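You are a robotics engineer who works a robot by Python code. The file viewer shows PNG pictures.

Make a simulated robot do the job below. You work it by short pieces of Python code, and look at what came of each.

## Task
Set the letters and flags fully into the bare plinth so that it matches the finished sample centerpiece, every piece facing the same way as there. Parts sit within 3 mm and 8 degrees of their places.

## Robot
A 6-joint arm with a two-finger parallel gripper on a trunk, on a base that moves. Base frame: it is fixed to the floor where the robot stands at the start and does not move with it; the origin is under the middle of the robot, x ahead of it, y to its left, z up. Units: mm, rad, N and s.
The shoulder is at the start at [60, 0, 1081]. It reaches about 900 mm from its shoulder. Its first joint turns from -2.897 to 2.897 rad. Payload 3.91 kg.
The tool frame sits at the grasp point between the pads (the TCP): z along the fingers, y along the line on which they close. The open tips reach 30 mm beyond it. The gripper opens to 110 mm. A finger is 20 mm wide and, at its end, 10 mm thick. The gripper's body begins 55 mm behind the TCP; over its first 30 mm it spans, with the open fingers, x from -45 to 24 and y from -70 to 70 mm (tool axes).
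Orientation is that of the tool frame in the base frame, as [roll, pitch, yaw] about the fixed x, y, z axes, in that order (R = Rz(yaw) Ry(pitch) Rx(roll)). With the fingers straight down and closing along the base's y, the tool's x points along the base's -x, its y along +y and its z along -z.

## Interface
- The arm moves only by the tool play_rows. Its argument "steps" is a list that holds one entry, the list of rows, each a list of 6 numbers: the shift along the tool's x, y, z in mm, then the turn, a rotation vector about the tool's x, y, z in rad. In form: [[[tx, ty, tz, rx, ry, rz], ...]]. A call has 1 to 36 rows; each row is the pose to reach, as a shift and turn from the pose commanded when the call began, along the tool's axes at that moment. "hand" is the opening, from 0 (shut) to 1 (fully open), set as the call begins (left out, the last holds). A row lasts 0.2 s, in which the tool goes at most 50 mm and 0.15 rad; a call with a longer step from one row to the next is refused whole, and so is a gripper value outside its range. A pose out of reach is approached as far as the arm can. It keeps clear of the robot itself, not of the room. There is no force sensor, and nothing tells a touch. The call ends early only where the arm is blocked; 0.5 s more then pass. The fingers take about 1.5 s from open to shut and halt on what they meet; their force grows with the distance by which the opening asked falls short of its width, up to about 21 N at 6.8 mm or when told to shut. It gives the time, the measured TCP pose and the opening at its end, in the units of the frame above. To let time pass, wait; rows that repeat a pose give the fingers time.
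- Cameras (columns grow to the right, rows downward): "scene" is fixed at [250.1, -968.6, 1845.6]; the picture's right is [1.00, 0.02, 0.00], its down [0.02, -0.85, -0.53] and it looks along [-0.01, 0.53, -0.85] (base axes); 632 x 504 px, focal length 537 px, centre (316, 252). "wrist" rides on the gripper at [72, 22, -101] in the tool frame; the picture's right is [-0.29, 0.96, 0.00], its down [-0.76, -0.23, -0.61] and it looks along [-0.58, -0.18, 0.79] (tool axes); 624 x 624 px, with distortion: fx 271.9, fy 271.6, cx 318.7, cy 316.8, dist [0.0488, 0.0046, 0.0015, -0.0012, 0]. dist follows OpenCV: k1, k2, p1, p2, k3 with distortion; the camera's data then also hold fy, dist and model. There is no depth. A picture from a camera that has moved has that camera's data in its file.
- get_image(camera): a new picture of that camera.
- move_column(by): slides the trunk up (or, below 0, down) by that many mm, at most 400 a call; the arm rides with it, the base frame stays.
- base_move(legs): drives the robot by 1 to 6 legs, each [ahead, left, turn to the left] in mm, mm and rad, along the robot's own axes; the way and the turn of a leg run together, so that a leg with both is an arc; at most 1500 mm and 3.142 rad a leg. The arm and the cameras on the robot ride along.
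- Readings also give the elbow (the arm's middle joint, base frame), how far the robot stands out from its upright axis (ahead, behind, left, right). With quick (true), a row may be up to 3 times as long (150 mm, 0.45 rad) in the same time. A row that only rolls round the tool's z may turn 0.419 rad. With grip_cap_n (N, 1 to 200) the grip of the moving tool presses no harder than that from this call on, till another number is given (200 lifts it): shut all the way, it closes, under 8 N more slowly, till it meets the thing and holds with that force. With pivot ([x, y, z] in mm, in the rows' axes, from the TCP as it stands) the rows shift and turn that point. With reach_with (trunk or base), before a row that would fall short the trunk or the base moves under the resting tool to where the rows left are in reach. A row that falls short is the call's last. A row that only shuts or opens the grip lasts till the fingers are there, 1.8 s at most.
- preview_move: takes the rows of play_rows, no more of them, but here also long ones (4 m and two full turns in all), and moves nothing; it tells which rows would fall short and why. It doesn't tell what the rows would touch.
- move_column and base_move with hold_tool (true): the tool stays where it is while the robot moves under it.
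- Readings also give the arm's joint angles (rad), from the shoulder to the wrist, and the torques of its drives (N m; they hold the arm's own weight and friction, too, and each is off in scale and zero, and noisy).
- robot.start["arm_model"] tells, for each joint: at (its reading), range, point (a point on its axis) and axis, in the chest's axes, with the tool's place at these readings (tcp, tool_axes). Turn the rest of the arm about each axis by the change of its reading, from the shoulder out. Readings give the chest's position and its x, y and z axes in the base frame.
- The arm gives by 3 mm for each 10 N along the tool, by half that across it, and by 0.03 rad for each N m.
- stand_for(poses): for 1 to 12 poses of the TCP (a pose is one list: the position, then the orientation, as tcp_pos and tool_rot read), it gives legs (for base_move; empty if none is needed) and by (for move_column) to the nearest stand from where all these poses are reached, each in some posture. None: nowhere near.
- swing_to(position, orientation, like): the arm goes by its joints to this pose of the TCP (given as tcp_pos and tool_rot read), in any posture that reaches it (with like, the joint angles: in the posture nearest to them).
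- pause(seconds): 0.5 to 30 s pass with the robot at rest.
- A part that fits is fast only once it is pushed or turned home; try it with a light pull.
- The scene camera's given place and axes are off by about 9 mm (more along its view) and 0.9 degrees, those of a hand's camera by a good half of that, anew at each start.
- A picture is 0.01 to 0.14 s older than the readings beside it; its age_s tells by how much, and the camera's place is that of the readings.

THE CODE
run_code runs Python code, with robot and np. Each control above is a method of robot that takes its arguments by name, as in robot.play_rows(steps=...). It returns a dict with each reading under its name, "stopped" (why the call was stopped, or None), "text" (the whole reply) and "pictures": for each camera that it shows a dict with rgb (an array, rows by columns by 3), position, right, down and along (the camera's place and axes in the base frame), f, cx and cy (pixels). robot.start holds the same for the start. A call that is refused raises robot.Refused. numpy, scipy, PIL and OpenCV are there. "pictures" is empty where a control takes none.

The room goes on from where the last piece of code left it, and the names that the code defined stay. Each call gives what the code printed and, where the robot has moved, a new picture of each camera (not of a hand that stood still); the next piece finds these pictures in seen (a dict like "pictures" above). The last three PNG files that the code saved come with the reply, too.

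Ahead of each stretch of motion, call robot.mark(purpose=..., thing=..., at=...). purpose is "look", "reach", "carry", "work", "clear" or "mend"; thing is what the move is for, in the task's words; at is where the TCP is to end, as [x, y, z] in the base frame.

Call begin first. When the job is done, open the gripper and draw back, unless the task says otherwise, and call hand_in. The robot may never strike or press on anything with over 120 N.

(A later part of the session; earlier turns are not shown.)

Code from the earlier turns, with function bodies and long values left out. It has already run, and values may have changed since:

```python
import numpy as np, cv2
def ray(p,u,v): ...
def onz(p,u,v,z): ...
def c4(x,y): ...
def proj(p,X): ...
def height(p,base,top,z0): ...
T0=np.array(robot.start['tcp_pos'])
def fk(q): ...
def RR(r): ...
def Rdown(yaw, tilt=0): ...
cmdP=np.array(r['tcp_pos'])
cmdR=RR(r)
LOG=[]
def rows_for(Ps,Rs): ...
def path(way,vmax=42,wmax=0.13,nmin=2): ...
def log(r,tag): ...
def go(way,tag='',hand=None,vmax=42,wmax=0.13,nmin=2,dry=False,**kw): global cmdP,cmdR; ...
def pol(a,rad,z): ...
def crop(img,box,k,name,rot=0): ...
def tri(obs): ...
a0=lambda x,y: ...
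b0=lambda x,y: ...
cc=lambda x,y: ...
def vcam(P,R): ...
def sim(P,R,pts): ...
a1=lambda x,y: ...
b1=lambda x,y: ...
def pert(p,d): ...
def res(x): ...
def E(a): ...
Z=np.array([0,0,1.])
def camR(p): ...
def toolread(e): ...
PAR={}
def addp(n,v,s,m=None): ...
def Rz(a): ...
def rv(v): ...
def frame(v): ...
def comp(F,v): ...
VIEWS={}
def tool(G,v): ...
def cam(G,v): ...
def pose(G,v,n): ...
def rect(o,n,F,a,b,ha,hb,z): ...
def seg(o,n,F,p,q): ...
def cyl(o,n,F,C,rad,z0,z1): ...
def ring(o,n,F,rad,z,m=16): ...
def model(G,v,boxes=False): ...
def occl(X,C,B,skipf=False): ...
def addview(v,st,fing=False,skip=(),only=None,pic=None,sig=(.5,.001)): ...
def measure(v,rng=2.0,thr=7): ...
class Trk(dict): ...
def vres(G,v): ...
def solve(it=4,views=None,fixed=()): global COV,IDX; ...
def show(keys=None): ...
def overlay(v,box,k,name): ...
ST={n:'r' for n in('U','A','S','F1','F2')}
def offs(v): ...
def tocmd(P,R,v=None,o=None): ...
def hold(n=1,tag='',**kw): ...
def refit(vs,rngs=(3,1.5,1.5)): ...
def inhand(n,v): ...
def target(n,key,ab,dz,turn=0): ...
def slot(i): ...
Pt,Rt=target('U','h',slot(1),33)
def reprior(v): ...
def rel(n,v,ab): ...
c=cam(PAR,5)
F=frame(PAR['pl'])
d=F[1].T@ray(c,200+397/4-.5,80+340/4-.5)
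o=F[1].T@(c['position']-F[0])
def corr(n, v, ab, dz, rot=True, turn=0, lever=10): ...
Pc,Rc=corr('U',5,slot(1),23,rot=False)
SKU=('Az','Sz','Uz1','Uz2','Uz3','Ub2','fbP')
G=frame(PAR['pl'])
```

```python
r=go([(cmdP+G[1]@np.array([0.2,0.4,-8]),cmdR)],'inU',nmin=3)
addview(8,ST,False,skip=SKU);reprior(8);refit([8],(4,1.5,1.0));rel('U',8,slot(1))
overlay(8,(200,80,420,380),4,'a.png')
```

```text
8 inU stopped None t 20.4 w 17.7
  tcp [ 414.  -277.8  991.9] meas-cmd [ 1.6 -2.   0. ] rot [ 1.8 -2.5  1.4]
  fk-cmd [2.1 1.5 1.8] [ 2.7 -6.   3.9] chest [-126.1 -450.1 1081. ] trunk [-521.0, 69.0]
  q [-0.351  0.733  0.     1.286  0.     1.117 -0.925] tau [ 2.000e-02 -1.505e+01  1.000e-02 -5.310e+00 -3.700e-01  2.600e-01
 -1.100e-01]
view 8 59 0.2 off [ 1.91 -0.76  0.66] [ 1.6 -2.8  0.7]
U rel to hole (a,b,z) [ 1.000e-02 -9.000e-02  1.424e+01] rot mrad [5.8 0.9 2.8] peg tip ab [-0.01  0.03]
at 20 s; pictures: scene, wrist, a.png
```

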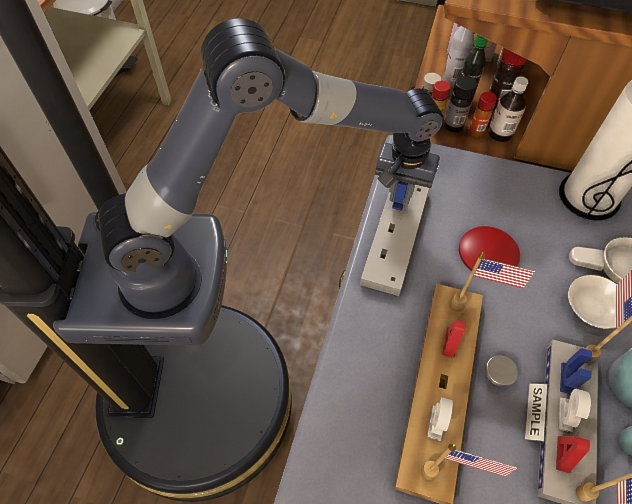

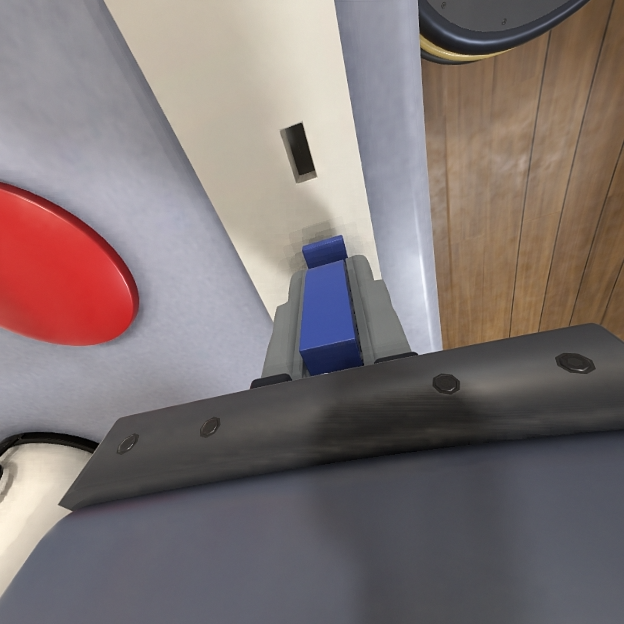

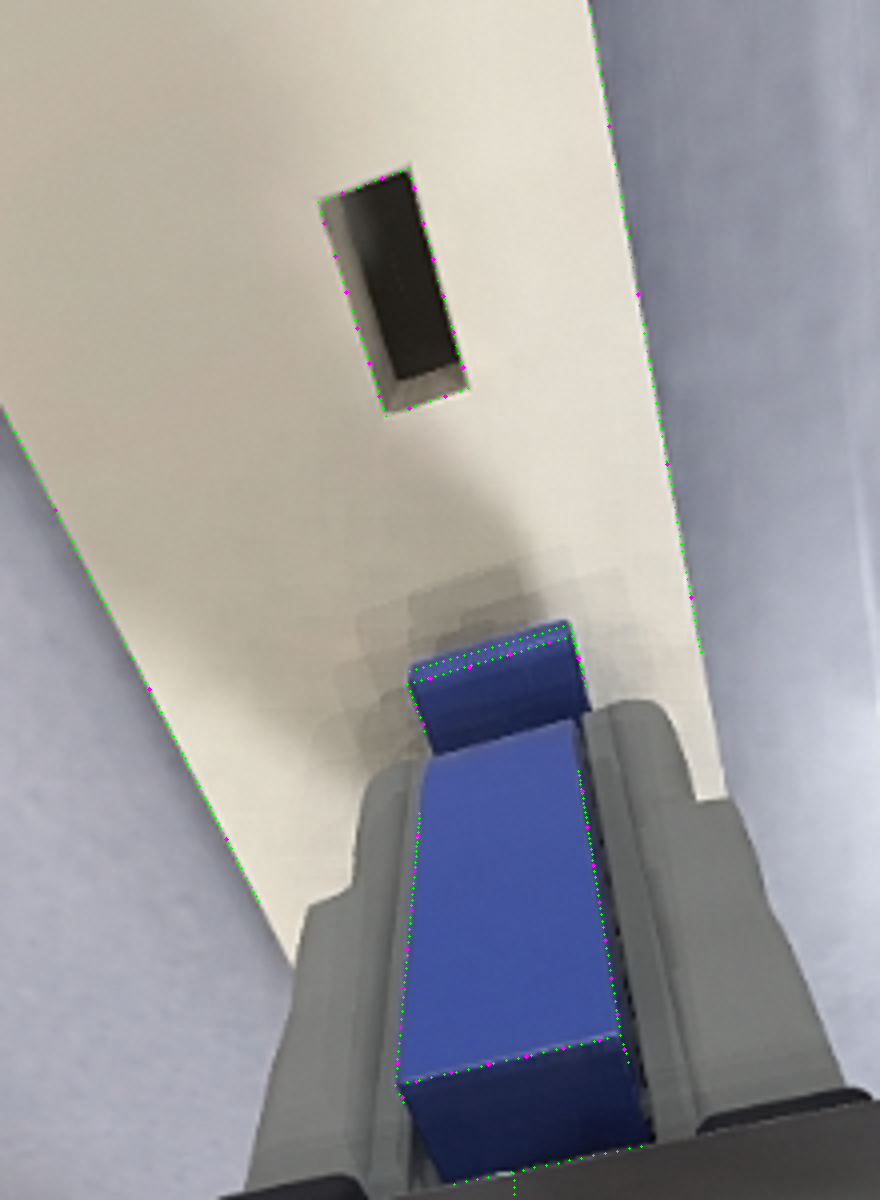

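```python
robot.mark(purpose="work",thing="letter U",at=[float(v) for v in Pt-Z*33])
r=go([(cmdP+np.array([0,0,-6]),cmdR)],'inU2',nmin=3)
addview(9,ST,False,skip=SKU);reprior(9);refit([9],(4,1.5,1.0));rel('U',9,slot(1))
def force(v,ref):
    # rough outer force on the tool from the torque change against a free pose
    q=LOG[v]['q'];p0,R0=fk(q);J=[]
    for i in(0,1,3,4,5,6):
        d=q.copy();d[i]+=1e-5;J.append((fk(d)[0]-p0)/1e-2)
    dt=(LOG[v]['tau']-LOG[ref]['tau'])[[0,1,3,4,5,6]];f=np.linalg.lstsq(np.array(J),-dt,rcond=None)[0];print('force',f.round(1));return f
force(8,7);force(9,7)
```

```text
9 inU2 stopped None t 21.3 w 17.7
  tcp [ 416.4 -274.9  985.8] meas-cmd [ 4.   0.9 -0.1] rot [ 2.4 -0.4 -0.6]
  fk-cmd [1.4 1.8 0.4] [3.2 0.5 4.5] chest [-126.1 -450.  1080.9] trunk [-521.0, 69.0]
  q [-0.351  0.745  0.     1.29   0.003  1.107 -0.927] tau [  0.61 -15.02  -0.07  -5.74  -0.72   0.23  -0.04]
view 9 60 0.21 off [2.48 0.09 0.12] [ 3.2 -0.9 -0.3]
U rel to hole (a,b,z) [0.19 0.93 7.72] rot mrad [6.7 3.2 1.9] peg tip ab [0.13 1.06]
force [3.  2.  1.3]
force [1.6 2.9 1.4]
at 21 s; pictures: scene, wrist
```

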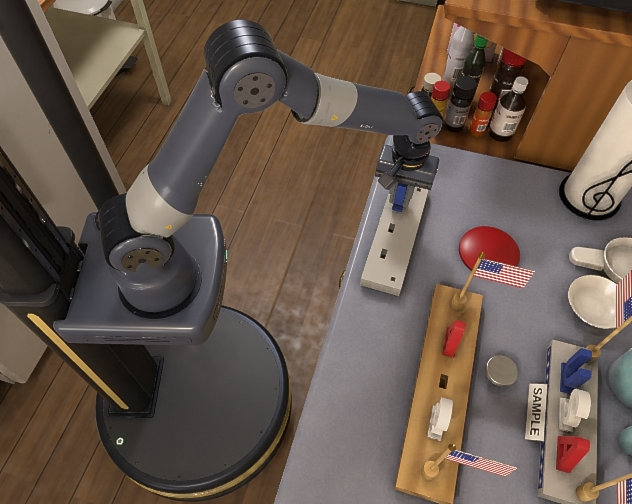

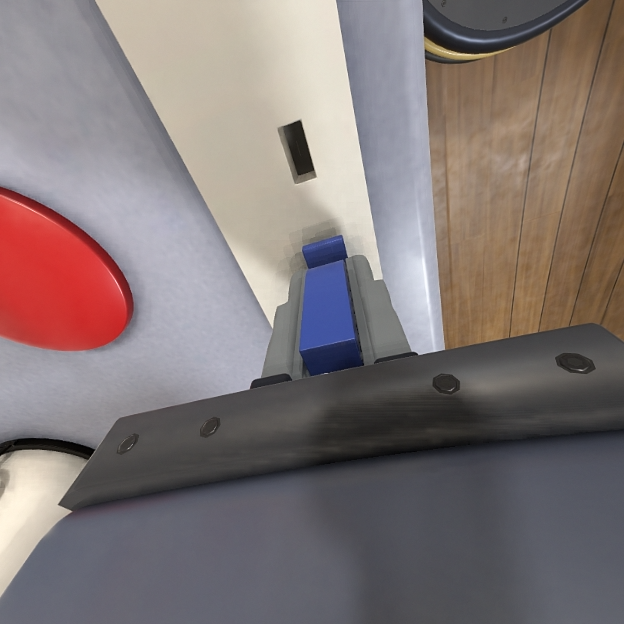

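```python
r=go([(cmdP+G[1]@np.array([0.2,0.9,-13]),cmdR)],'homeU',nmin=4)
addview(10,ST,False,skip=SKU);reprior(10);refit([10],(4,1.5,1.0));rel('U',10,slot(1));force(10,7)
overlay(10,(200,80,420,380),4,'a.png')
```

```text
10 homeU stopped None t 22.3 w 17.7
  tcp [ 416.  -274.4  977.2] meas-cmd [3.1 0.6 4.3] rot [ 0.9 -2.  -0.6]
  fk-cmd [1.6 2.2 5.6] [ 3.  -1.6  4.9] chest [-126.4 -450.1 1081.7] trunk [-521.0, 69.0]
  q [-0.353  0.759  0.     1.295  0.002  1.086 -0.925] tau [  0.63 -10.39  -0.02  -3.66  -0.57  -0.09  -0.03]
view 10 60 0.26 off [ 1.83 -0.36  4.68] [ 0.8 -2.3  0.3]
U rel to hole (a,b,z) [-0.12  0.91 -0.6 ] rot mrad [4.9 1.1 2.6] peg tip ab [-0.15  1.01]
force [ 0.3  2.3 10.7]
at 22 s; pictures: scene, wrist, a.png
```

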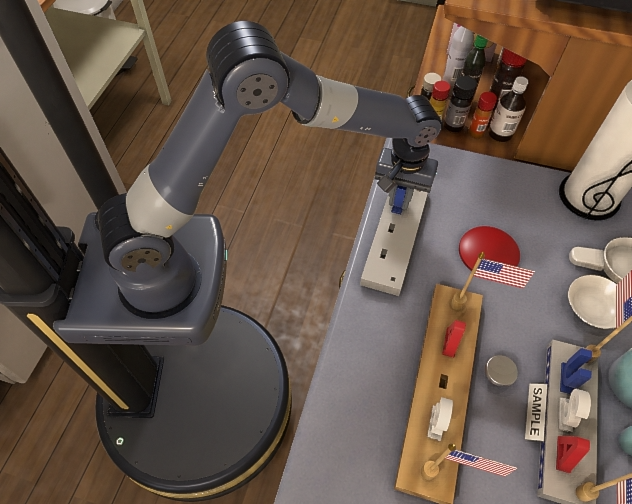

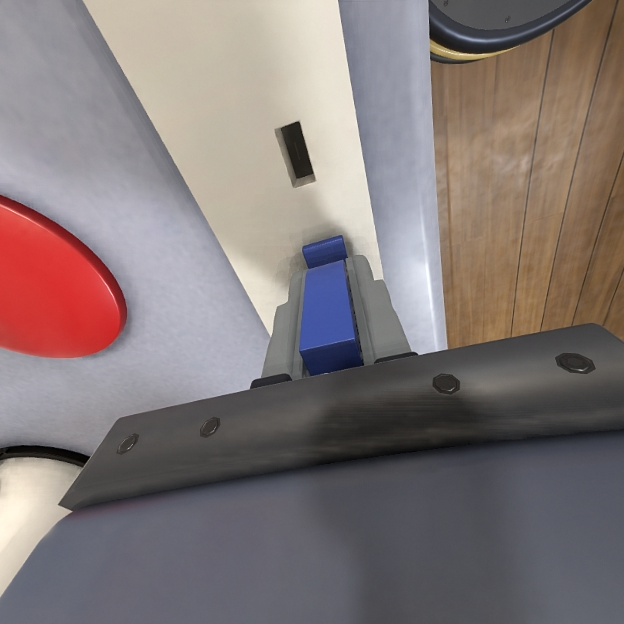

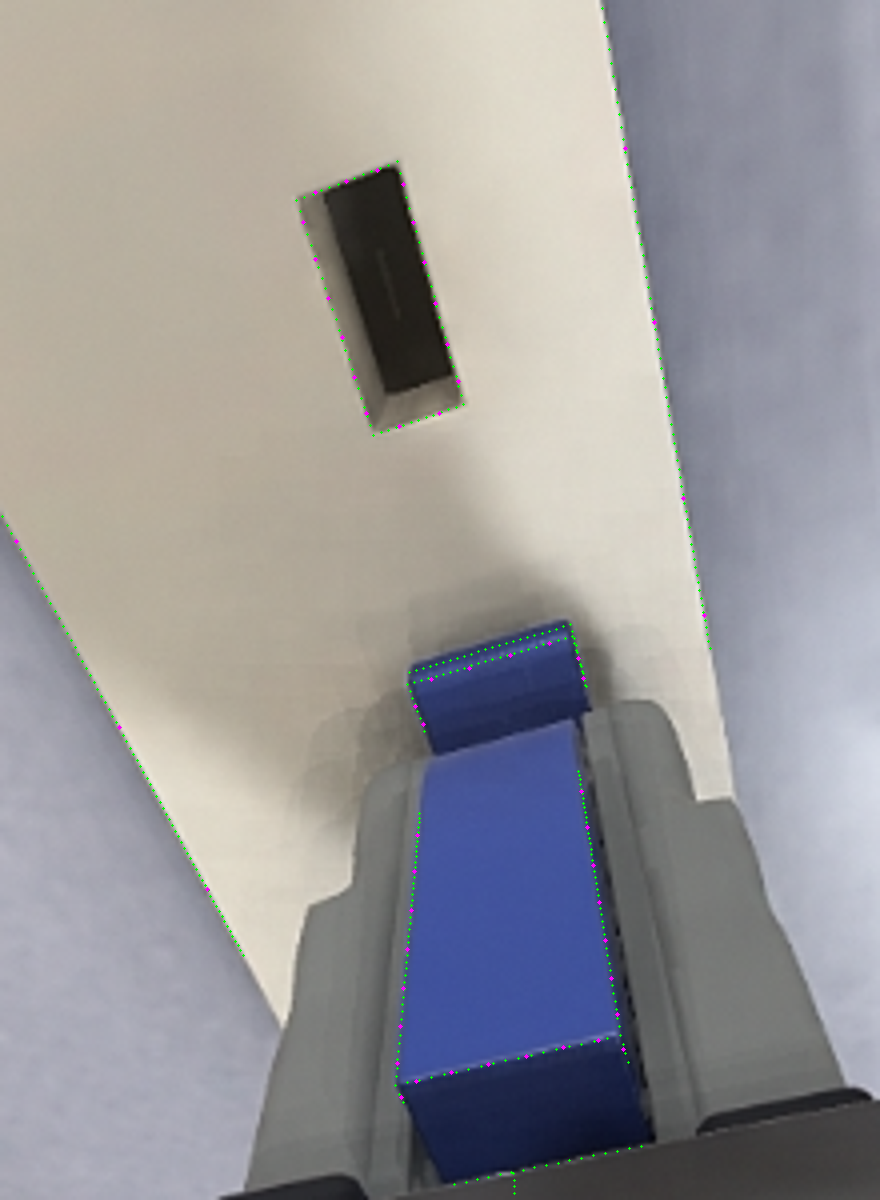

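```python
r=go([(cmdP+Z*7.7,cmdR)],'pullU',nmin=2)
addview(11,ST,False,skip=SKU);reprior(11);refit([11],(4,1.5,1.0));rel('U',11,slot(1));force(11,7)
```

```text
11 pullU stopped None t 23.2 w 17.7
  tcp [ 414.7 -275.1  979.2] meas-cmd [ 1.8 -0.1 -1.4] rot [ 1.5 -0.1 -0.6]
  fk-cmd [1.5 1.  0.1] [ 3.  -1.7  3. ] chest [-126.3 -450.3 1081.3] trunk [-521.0, 69.0]
  q [-0.351  0.754  0.     1.295  0.002  1.091 -0.925] tau [  0.86 -16.85   0.17  -6.8   -0.61   0.36  -0.07]
view 11 59 0.29 off [ 1.94 -0.37 -1.45] [1.5 0.6 0.4]
U rel to hole (a,b,z) [-0.11  0.9   0.96] rot mrad [4.8 4.1 2.8] peg tip ab [-0.19  1.  ]
force [ 1.6  3.3 -2.3]
at 23 s; pictures: scene, wrist
```

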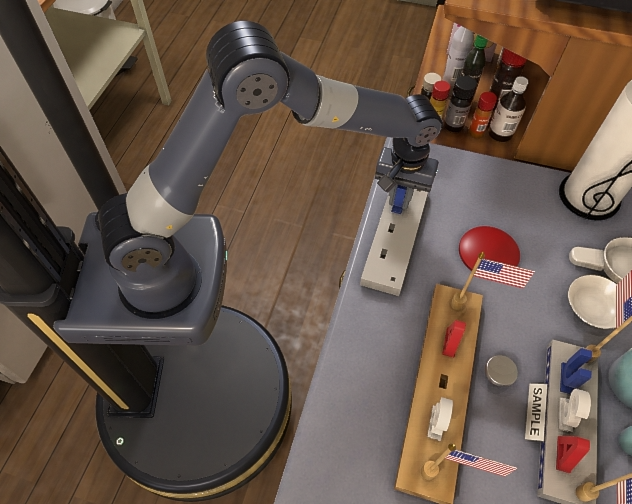

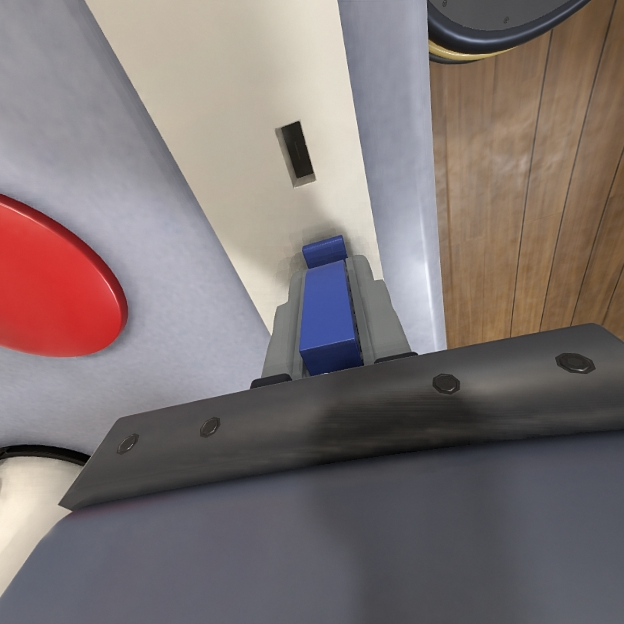

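```python
r=go([(cmdP-Z*13+G[1]@np.array([0.2,0.4,0]),cmdR)],'homeU2',nmin=4)
addview(12,ST,False,skip=SKU);reprior(12);refit([12],(4,1.5,1.0));rel('U',12,slot(1));force(12,7)
a=np.hstack([LOG[i]['pic']['rgb'][225:385,280:380] for i in(7,10,11,12)]);crop(a,(0,0,400,160),4,'a.png')
```

```text
12 homeU2 stopped None t 24.3 w 17.9
  tcp [ 416.5 -275.7  975.3] meas-cmd [ 3.3 -1.1  7.7] rot [-1.4 -2.5 -0.6]
  fk-cmd [2.1 1.7 7.8] [-0.8 -4.1  1.3] chest [-127.2 -450.8 1081.1] trunk [-521.0, 69.0]
  q [-0.354  0.764  0.     1.295 -0.003  1.08  -0.918] tau [-0.09 -8.58  0.1  -2.5  -0.02 -0.34 -0.11]
view 12 53 0.4 off [ 1.5  -0.79  7.09] [-2.3 -2.4 -1.5]
U rel to hole (a,b,z) [-0.06  1.   -3.53] rot mrad [ 4.3 -0.4  0.6] peg tip ab [-0.05  1.09]
force [ 0.8  0.8 14.4]
at 24 s; pictures: scene, wrist, a.png
```

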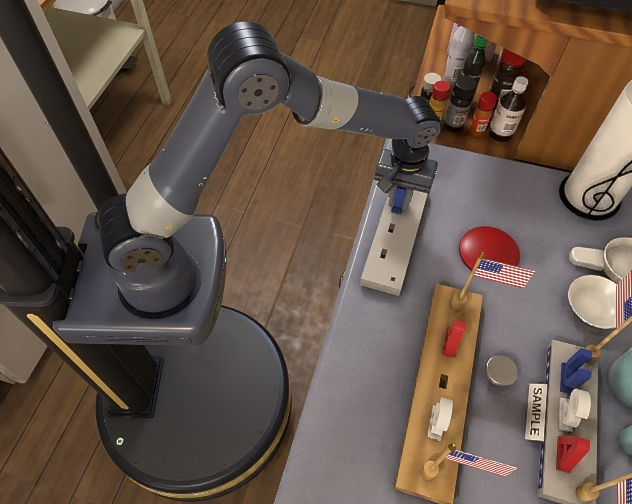

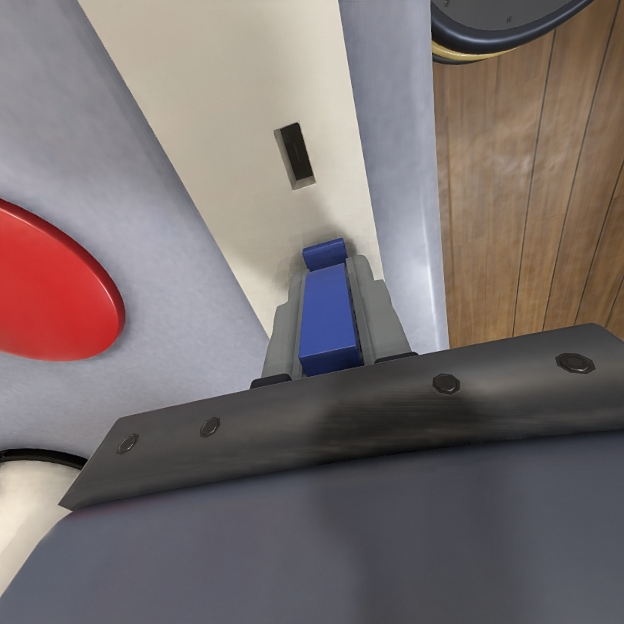

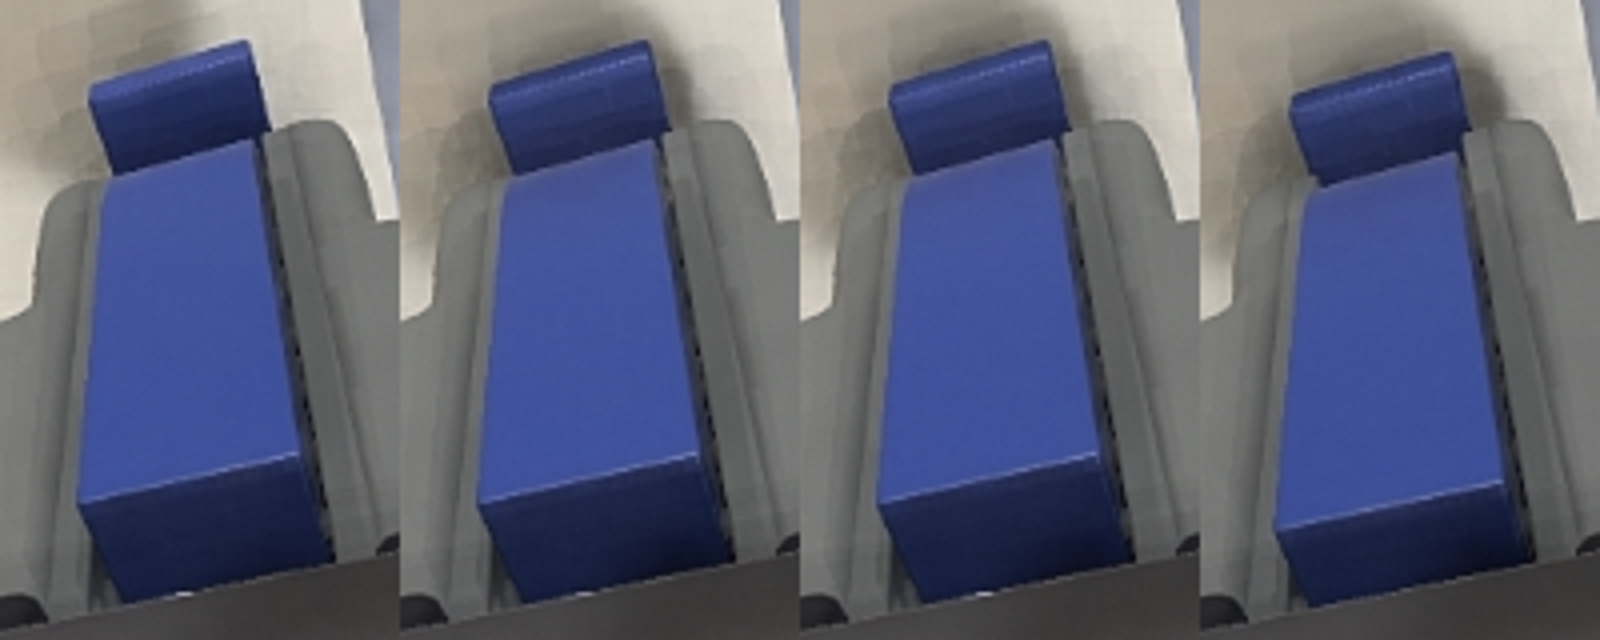

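```python
addp('Uh2',PAR['Uh']+[0,0,-3,0,0,0],np.array([1,.5,2,.01,.01,.01]))
VIEWS[12]['st']['U']='h2';refit([12],(3,1.5,1.0));rel('U',12,slot(1));show(['Uh','Uh2'])
r=go([(cmdP+Z*10.6,cmdR)],'pullU2',nmin=2)
ST['U']='h2';addview(13,ST,False,skip=SKU);reprior(13);refit([13],(4,1.5,1.0));rel('U',13,slot(1));force(13,7)
```

```text
view 12 62 0.26 off [ 1.5  -0.78  7.09] [-2.3 -2.3 -1.5]
U rel to hole (a,b,z) [-0.2   0.15 -0.91] rot mrad [-5.5  2.  -3.4] peg tip ab [-0.24  0.04]
Uh -9.68 -0.19 40.13 -0.0018 -0.0053 -0.0019  +- 0.15 0.07 0.58 0.0007 0.0018 0.0021
Uh2 -9.18 -0.16 37.44 -0.0037 0.0026 0.0024  +- 0.16 0.14 0.61 0.0013 0.0022 0.0043
13 pullU2 stopped None t 25.2 w 17.6
  tcp [ 415.2 -274.8  976.5] meas-cmd [ 2.  -0.2 -1.7] rot [0.5 0.2 0.4]
  fk-cmd [ 0.9  0.6 -0. ] [ 2.7 -0.7  2.9] chest [-126.1 -450.1 1080.9] trunk [-521.0, 69.0]
  q [-0.351  0.757  0.     1.297  0.002  1.087 -0.925] tau [ -0.14 -16.41  -0.04  -6.88  -0.56   0.3    0.  ]
view 13 62 0.18 off [ 1.69 -1.07 -1.01] [1.3 0.6 0.7]
U rel to hole (a,b,z) [-0.12  0.01  1.65] rot mrad [-2.9  6.2 -1.6] peg tip ab [-0.25 -0.04]
force [ 1.5  1.4 -1.4]
at 25 s; pictures: scene, wrist
```

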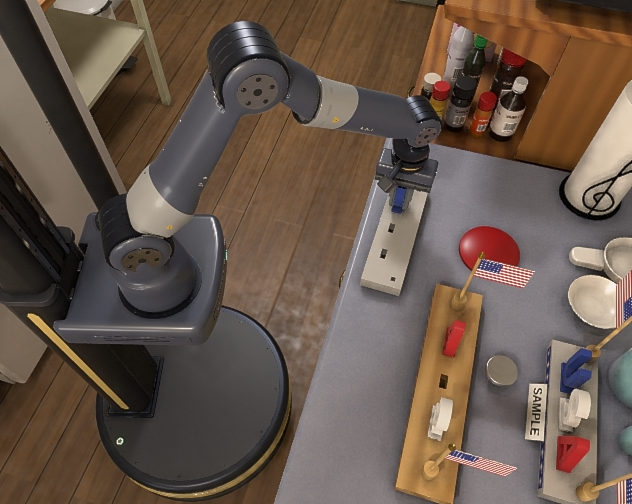

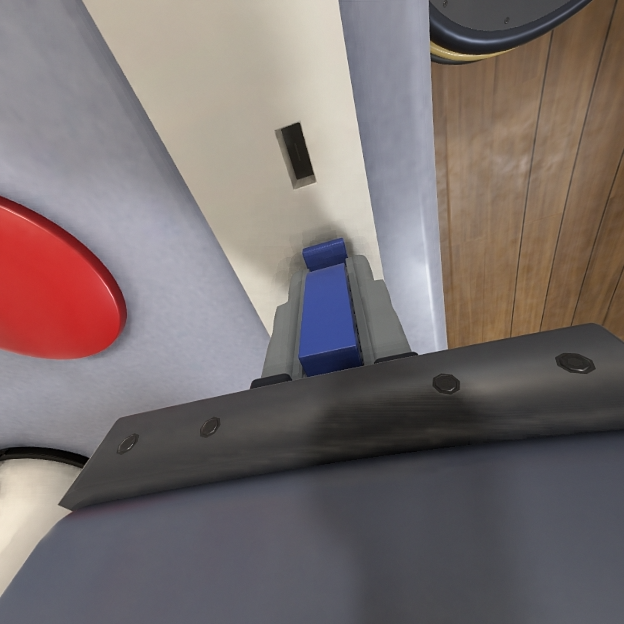

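```python
r=go([(cmdP-Z*4.5,cmdR)],'seatU',nmin=2)
robot.mark(purpose="clear",thing="letter U",at=[float(v) for v in cmdP+Z*95])
r=hold(1,'openU',hand=0.40)
addp('ld',[11,27,5,9,24.05,11.95,77.8],np.array([.3,.3,.5,.2,.3,.3,1]))
addp('Up',[slot(1)[0],slot(1)[1],0,0,0,0],np.array([.3,.3,.15,.003,.003,.015]))
ST['U']='p';addview(15,ST,True,skip=SKU);reprior(15)
for v in(10,12): VIEWS[v]['st']['U']='p'
refit([2,3,4,5,6,7,8,9,10,11,12,13,15],(2,1.5));show(['he','ld','pl','Uh','Up','Ur','Sr'])
sc=cam(PAR,'s')
for q in[(470,735),(545,735),(583,825),(510,828),(570,660),(610,745),(497,530)]:
    u,v=q[0]/6-.5,q[1]/6-.5;d=ray(sc,u,v);o=sc['position']
    print(q,[( (o+d*((T0[1]+yy-o[1])/d[1])-T0)*[-1,1,-1]).round() for yy in(-30,-15,15,30)])
print(height(sc,c4(470,625),c4(567,408),938),height(sc,c4(358,1295),c4(452,1178),938))
for n,q in(('F1',c4(567,421)),('F2',c4(448,1188))):
    F=pose(PAR,'s',n);d=ray(sc,*q);o=sc['position'];t=((F[0]-o)[:2]@d[:2])/(d[:2]@d[:2]);print(n,F[0],o+t*d)
```

```text
14 seatU stopped None t 25.9 w 17.6
  tcp [ 414.8 -275.6  973.9] meas-cmd [ 1.6 -1.   0.2] rot [-1.1 -1.6  0.4]
  fk-cmd [0.5 0.8 1. ] [-1.7  0.9  4.8] chest [-126.3 -450.3 1081.1] trunk [-521.0, 69.0]
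  q [-0.353  0.763  0.     1.299 -0.002  1.082 -0.923] tau [ -0.43 -15.37   0.16  -6.25  -0.31  -0.05  -0.02]
15 openU stopped None t 26.7 w 43.6
  tcp [ 414.5 -274.6  973.8] meas-cmd [1.3 0.  0.1] rot [-1.4  0.8  1.4]
  fk-cmd [0.4 0.7 0.4] [-2.   1.8  3.8] chest [-126.3 -450.4 1081. ] trunk [-521.0, 69.0]
  q [-0.353  0.764  0.     1.299 -0.002  1.082 -0.922] tau [ -0.47 -15.99   0.06  -7.12  -0.07  -0.1   -0.03]
view 2 107 0.41 off [ 1.23 -0.48 -2.17] [-0.6  1.9 -3.6]
view 3 100 0.32 off [ 0.82 -0.97 -1.35] [ 4.   2.7 -4.6]
view 4 50 0.26 off [ 0.92 -1.13 -0.59] [ 3.6  3.8 -0.1]
view 5 61 0.18 off [ 1.97  1.   -1.57] [-2.3  1.1  0.7]
view 6 61 0.19 off [ 3.04 -0.53 -0.76] [-2.6  2.3  0. ]
view 7 61 0.23 off [ 2.03 -0.27 -1.15] [-3.6  1.9  0.6]
view 8 63 0.22 off [ 2.2  -0.5   0.59] [ 1.7 -2.5  0.7]
view 9 64 0.25 off [2.74 0.35 0.05] [ 3.3 -0.6 -0.2]
view 10 64 0.38 off [ 1.88 -0.21  4.76] [ 0.6 -2.6  0.7]
view 11 64 0.3 off [ 2.07 -0.3  -1.45] [1.5 0.8 0.4]
view 12 62 0.37 off [ 1.56 -0.67  7.07] [-2.  -1.7 -1.6]
view 13 62 0.2 off [ 1.7  -0.95 -1.01] [1.3 0.7 0.8]
view 15 107 0.57 off [ 1.41 -1.06  0.15] [-2.   1.1  0.7]
he -7.13 2.28 4.20 0.0115 0.0016 -0.0003  +- 0.06 0.36 0.47 0.0006 0.0004 0.0004
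ld 11.01 26.84 5.29 8.89 24.05 11.92 78.01  +- 0.0242 0.05 0.10 0.0192 0.05 0.05 0.17
pl 409.61 -333.51 937.87 1.2716  +- 0.17 0.19 0.61 0.0005
Uh -8.93 -0.09 40.07 -0.0023 -0.0005 0.0002  +- 0.12 0.07 0.58 0.0006 0.0015 0.0022
Up -12.31 65.87 -0.11 -0.0008 0.0018 0.0023  +- 0.06 0.10 0.13 0.0015 0.0010 0.0017
Ur 0.01 -0.07 -0.04 0.0003 0.0017 0.0017  +- 0.06 0.12 0.18 0.0012 0.0011 0.0011
Sr 0.10 -75.22 0.11 -0.0010 0.0005 0.0009  +- 0.04 0.14 0.17 0.0037 0.0040 0.0011
(470, 735) [array([ -36.,  -30., -108.]), array([-27., -15., -94.]), array([ -8.,  15., -64.]), array([  1.,  30., -50.])]
(545, 735) [array([ -55.,  -30., -109.]), array([-46., -15., -94.]), array([-29.,  15., -65.]), array([-20.,  30., -50.])]
(583, 825) [array([-54., -30., -77.]), array([-45., -15., -62.]), array([-27.,  15., -31.]), array([-18.,  30., -16.])]
(510, 828) [array([-34., -30., -76.]), array([-25., -15., -60.]), array([ -6.,  15., -29.]), array([  3.,  30., -14.])]
(570, 660) [array([ -70.,  -30., -133.]), array([ -61.,  -15., -120.]), array([-45.,  15., -92.]), array([-36.,  30., -78.])]
(610, 745) [array([ -70.,  -30., -105.]), array([-62., -15., -91.]), array([-45.,  15., -61.]), array([-37.,  30., -47.])]
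(497, 530) [array([ -67.,  -30., -173.]), array([ -58.,  -15., -160.]), array([ -41.,   15., -134.]), array([ -32.,   30., -121.])]
(array([ 512.07612703, -507.49670088,  938.        ]), array([ 508.86286472, -505.72119769, 1124.61482247])) (array([ 431.34195729, -805.1593332 ,  938.        ]), array([ 428.77787034, -802.46277538, 1122.02361881]))
F1 [ 511.09871649 -505.08462234  938.10201642] [ 511.58829498 -505.35779837 1114.44242917]
F2 [ 429.29848243 -803.58776127  938.28435744] [ 429.28644478 -803.5749807  1113.07130894]
at 27 s; pictures: scene, wrist
```

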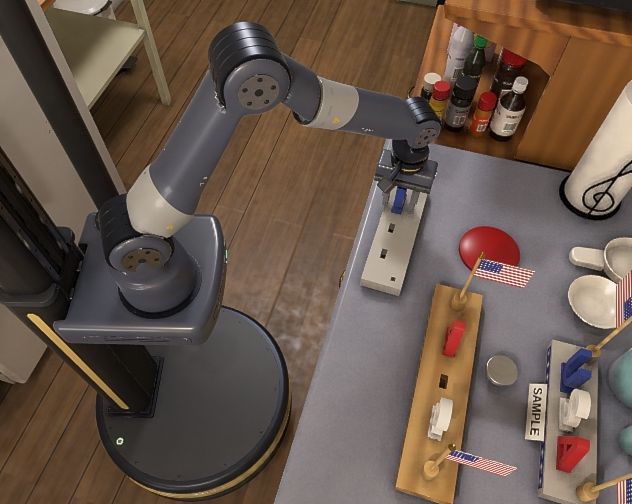

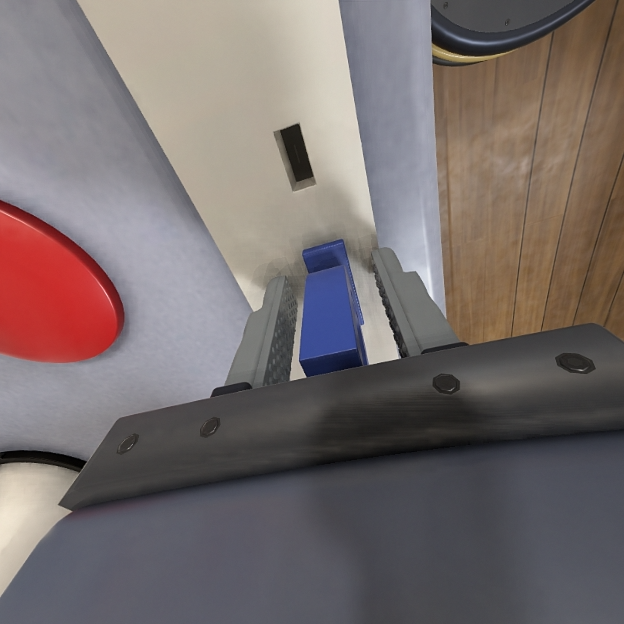

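```python
ry=np.degrees(PAR['rk'][3]);e1,e2=E(ry);py=np.degrees(PAR['pl'][3]);p1,p2=E(py)
FS=comp(frame(PAR['rk']),PAR['Sr']);OFF=np.array([1.2,-0.6,-1.5])
P0=cmdP.copy();tg=FS[0]+Z*126-OFF
way=[(P0+Z*45,cmdR),(P0+Z*90-p2*10,Rdown(py-3)),(np.array([405,-400,1092]),Rdown(20)),(np.array([410,-600,1092]),Rdown(-50)),(tg+Z*14-e1*15+e2*15,Rdown(ry-180+10)),(tg,Rdown(ry-180))]
go(way,dry=True,wmax=.14)
robot.mark(purpose="reach",thing="letter S",at=[float(v) for v in FS[0]+Z*55])
r=go(way,'aboveS',wmax=.14)
v=len(LOG)-1;addview(v,ST,True,skip=('Uz','fbP'));reprior(v);refit([v],(4,2,1.5));show(['he','Sr','rk'])
overlay(v,(200,0,460,380),4,'a.png')
```

```text
25 every row is in reach
16 aboveS stopped None t 32.8 w 43.6
  tcp [ 450.5 -726.3 1064.4] meas-cmd [ 1.6 -0.3 -1.2] rot [-3.6  5.8  1.7]
  fk-cmd [ 3.1  3.2 -1.1] [-2.   3.4  5.7] chest [-126.2 -450.3 1080. ] trunk [-521.0, 69.0]
  q [ 0.483  0.859  0.     0.834 -0.003  1.45   1.351] tau [-7.000e-01 -1.883e+01  1.000e-02 -7.810e+00 -9.000e-02 -2.000e-01
  0.000e+00]
view 16 102 0.68 off [ 1.73  0.25 -1.34] [-1.8  5.6  2.2]
he -7.05 2.21 4.19 0.0115 0.0011 -0.0001  +- 0.05 0.36 0.47 0.0006 0.0004 0.0004
Sr 0.08 -75.22 0.38 -0.0014 0.0019 0.0009  +- 0.04 0.13 0.17 0.0037 0.0039 0.0011
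rk 469.86 -654.14 937.89 1.3020  +- 0.22 0.25 0.63 0.0006
at 33 s; pictures: scene, wrist, a.png
```

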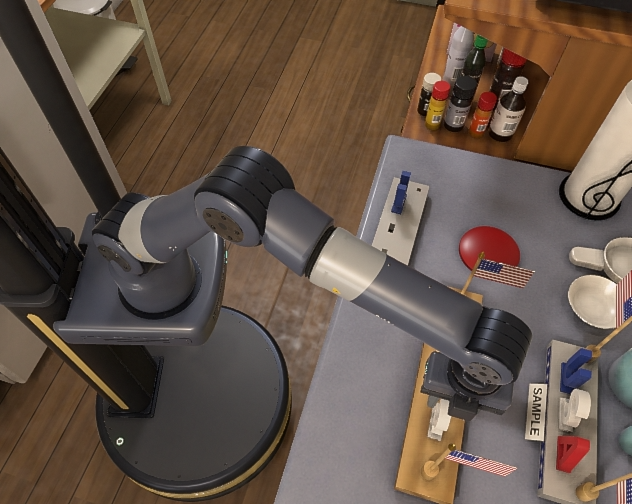

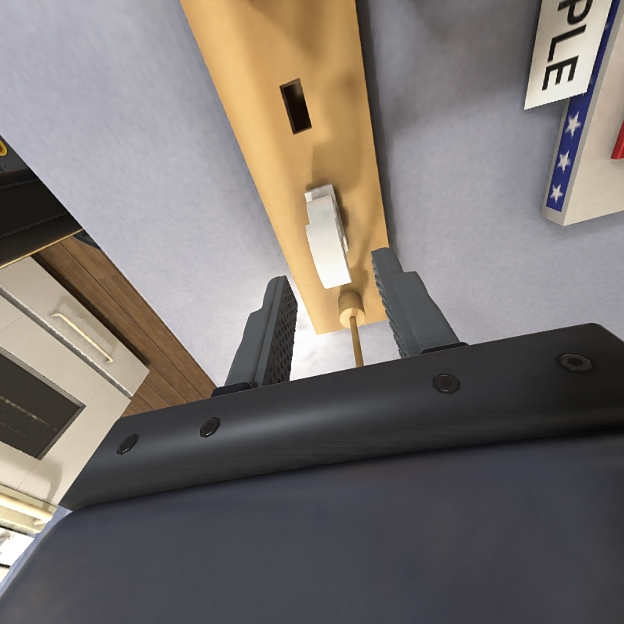

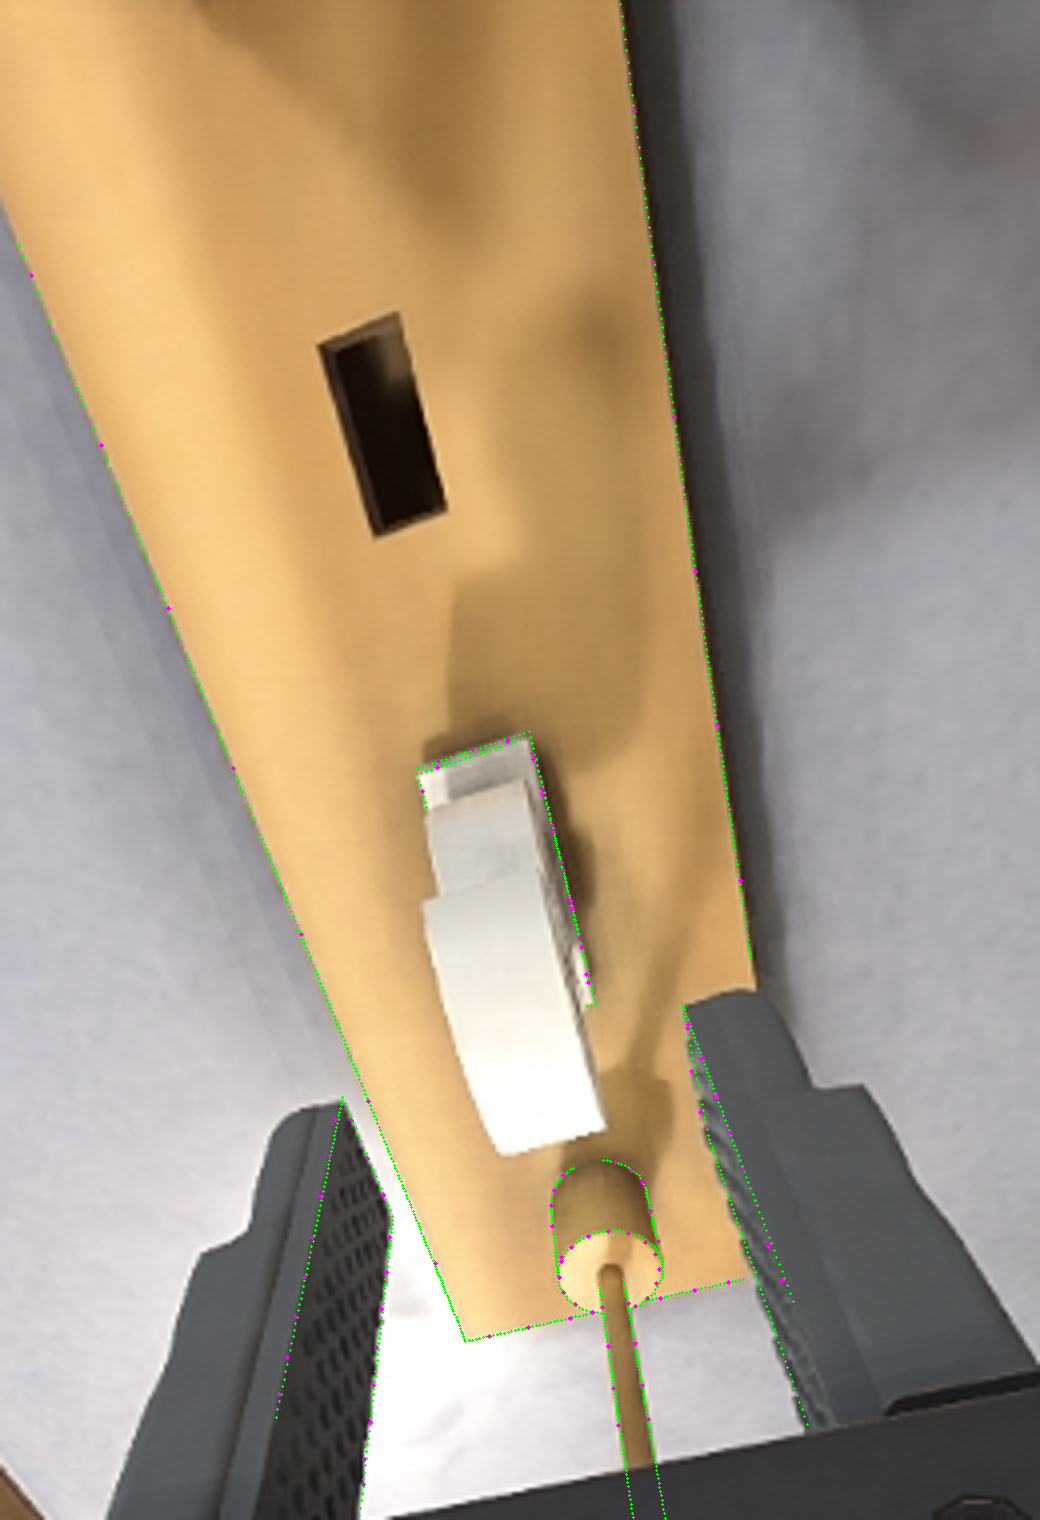

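```python
addp('rs',[7,13,75,154.5,6],np.array([1.5,1.5,1,1,1.5]))
_model=model
def model(G,v,boxes=False):
    out=_model(G,v,boxes);o=out[0];st=VIEWS[v]['st'];F=frame(G['rk'])
    for n,k in(('U',0),('A',1),('S',-1)):
        if st.get(n)!='r': rs=G['rs'];rect(o,'rs'+n,F,0,k*rs[2],rs[0],rs[1],0)
    for n,k in(('F1',1),('F2',-1)):
        if st.get(n)!='r': rs=G['rs'];rect(o,'rs'+n,F,0,k*rs[3],rs[4],rs[4],0)
    return out
refit([16],(3,2,1.5));show(['rs','Sr'])
FS=comp(frame(PAR['rk']),PAR['Sr']);Pg=FS[0]+Z*55
Pc,Rc=tocmd(Pg,Rdown(ry-180),o=(offs(16)[0],offs(16)[1]*.5))
r=go([(Pc,Rc)],'atS',vmax=28)
r=hold(1,'gripS',hand=0.0)
addview(17,ST,True,skip=('Uz','fbP'));reprior(17);addview(18,ST,False,skip=('Uz',));reprior(18);refit([17,18],(3,2,1.5))
print(inhand('S',17).round(3),inhand('S',18).round(3))
overlay(18,(200,60,460,380),4,'a.png')
```

```text
view 16 116 0.6 off [ 1.8   0.3  -1.27] [-1.8  5.8  2. ]
rs 6.63 12.56 75.00 154.50 6.00  +- 0.04 0.05 1.00 1.00 1.50
Sr 0.09 -75.19 0.38 -0.0015 0.0018 0.0009  +- 0.04 0.11 0.17 0.0037 0.0039 0.0011
17 atS stopped None t 33.9 w 43.6
  tcp [ 448.8 -727.3  992.8] meas-cmd [ 0.6 -0.3 -1.7] rot [-2.   2.6  2.7]
  fk-cmd [ 2.   3.6 -1.5] [-1.  -0.4  5.7] chest [-126.2 -450.4 1080.1] trunk [-521.0, 69.0]
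  q [0.487 0.918 0.    0.949 0.002 1.271 1.347] tau [-5.900e-01 -1.921e+01  0.000e+00 -7.230e+00  1.000e-02 -2.300e-01
 -3.000e-02]
18 gripS stopped None t 34.6 w 17.9
  tcp [ 448.7 -726.9  993.3] meas-cmd [ 0.5  0.1 -1.2] rot [-1.5  4.7  2.7]
  fk-cmd [ 1.6  3.4 -1.3] [-1.7  2.3  4.3] chest [-126.2 -450.4 1080. ] trunk [-521.0, 69.0]
  q [0.487 0.918 0.    0.948 0.    1.274 1.349] tau [ -0.69 -18.68  -0.09  -7.42  -0.02  -0.11  -0.04]
view 17 92 0.62 off [ 0.95  0.66 -1.83] [-0.1  2.1  2.8]
view 18 45 0.5 off [ 0.84  1.05 -1.18] [-0.1  3.6  2.2]
[-2.8800e-01  7.9100e-01  5.4443e+01  6.0000e-03  5.0000e-03 -3.1400e+00] [-6.1700e-01  1.0810e+00  5.5089e+01  5.0000e-03  3.0000e-03 -3.1410e+00]
at 35 s; pictures: scene, wrist, a.png
```

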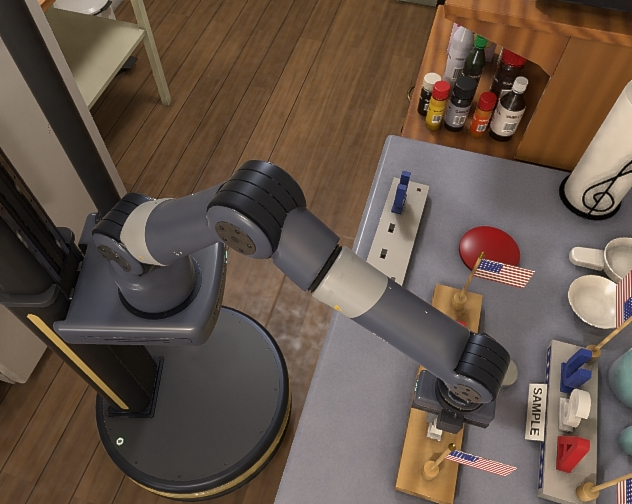

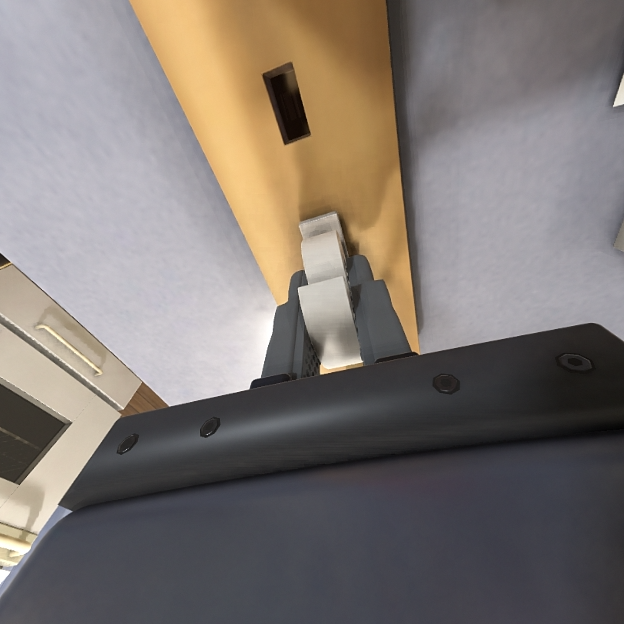

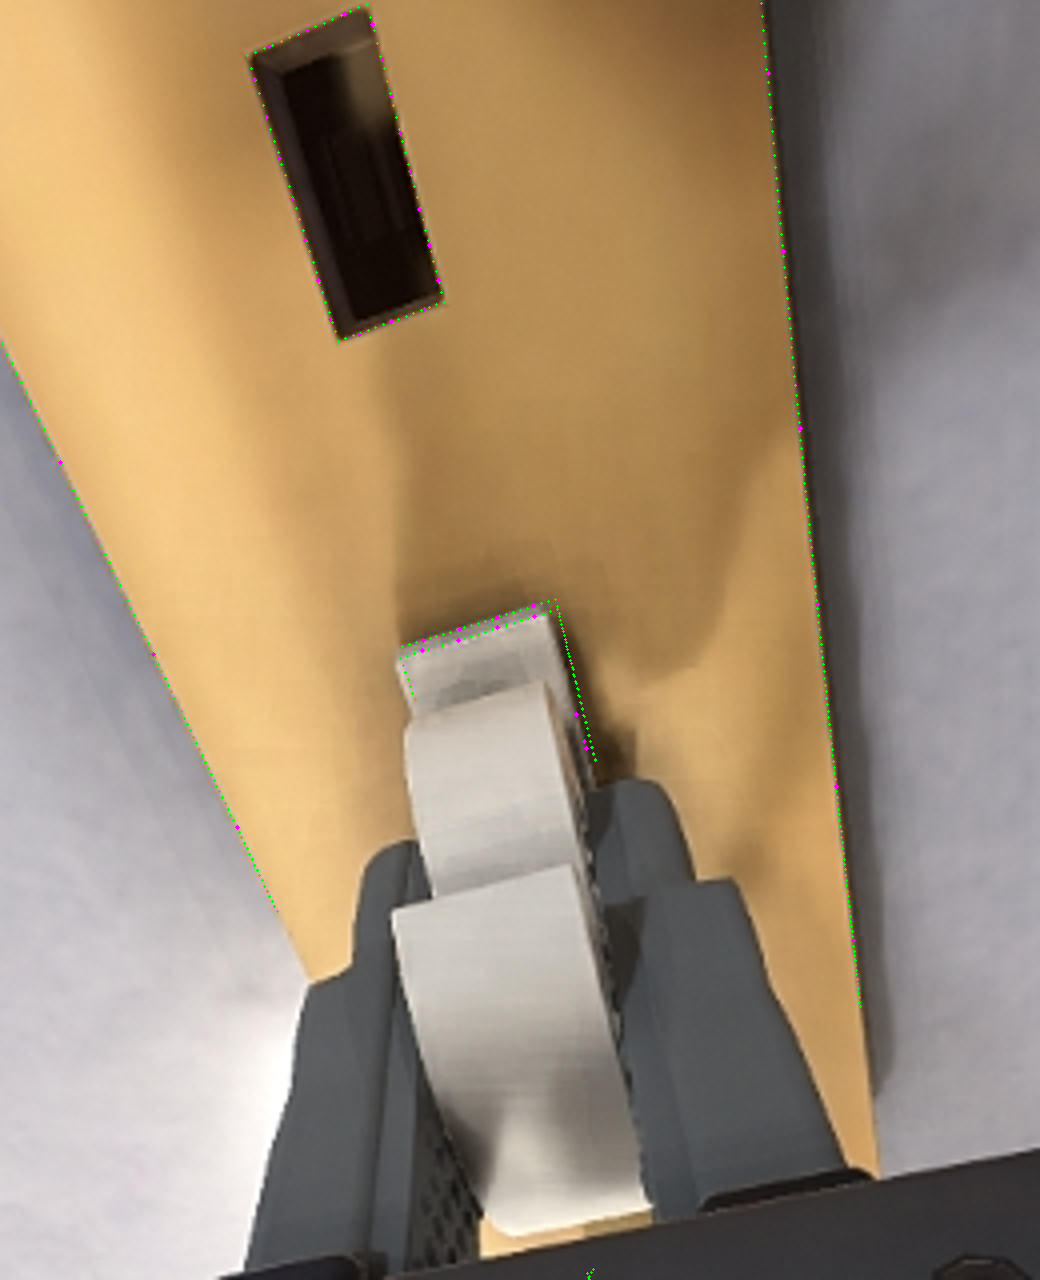

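```python
addp('Sh',[-0.5,0,55,0,0,0],np.array([.7,.3,.6,.004,.01,.004]))
ST['S']='h';VIEWS[18]['st']['S']='h';refit([18],(2,1.5));show(['Sh'])
Pt,Rt=target('S','h',slot(2),27);Pc,Rc=tocmd(Pt,Rt,o=(np.array([2.0,0,-1.2]),np.array([-.002,.001,0])))
P0=cmdP.copy();R0=cmdR.copy();y0=ry-180
way=[(P0+Z*32,R0),(P0+Z*56-e1*22+e2*14,Rdown(y0+3)),(P0+Z*68-e1*85+e2*62,Rdown(y0+32)),(np.array([385,-540,1062]),Rdown(-10)),(Pc-p2*75+Z*25,Rdown(py-25)),(Pc-p2*12+Z*10,Rdown(py-3)),(Pc,Rc)]
go(way,dry=True,wmax=.14,vmax=36)
robot.mark(purpose="carry",thing="letter S",at=[float(v) for v in Pt-Z*27])
r=go(way,'hoverS',wmax=.14,vmax=36)
def look(n,ab,skip,rngs=(4,2,1.2),fing=False):
    v=len(LOG)-1;addview(v,ST,fing,skip=skip);reprior(v);refit([v],rngs)
    return (v,)+ (rel(n,v,ab) if n else ())
v,p,R=look('S',slot(2),('Uz','fbP'));show(['Sh','pl'])
overlay(v,(200,60,460,380),4,'a.png')
```

```text
view 18 51 0.49 off [ 0.83  1.1  -1.31] [-0.1  3.7  2.3]
Sh -0.57 0.03 55.04 0.0004 -0.0026 -0.0024  +- 0.20 0.08 0.52 0.0039 0.0084 0.0032
25 every row is in reach
19 hoverS stopped None t 40.7 w 17.9
  tcp [ 398.8 -329.7 1023. ] meas-cmd [2.7 0.9 1.8] rot [ 3.3  2.7 -2.7]
  fk-cmd [ 1.6  2.2 -0.6] [4.5 2.2 2.6] chest [-126.3 -449.6 1079.6] trunk [-521.0, 69.0]
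  q [-0.255  0.62   0.     1.381  0.005  1.141 -1.018] tau [ -0.48 -14.3    0.05  -7.37  -0.11  -0.08  -0.02]
view 19 63 0.27 off [2.2  0.13 0.18] [ 3.   3.  -2.2]
S rel to hole (a,b,z) [-0.09  0.38 28.28] rot mrad [ 1.6  2.9 -2.6] peg tip ab [-0.15  0.41]
Sh -0.57 0.06 55.07 0.0009 -0.0000 -0.0019  +- 0.18 0.07 0.50 0.0038 0.0081 0.0029
pl 409.55 -333.62 938.07 1.2706  +- 0.16 0.18 0.52 0.0005
at 41 s; pictures: scene, wrist, a.png
```

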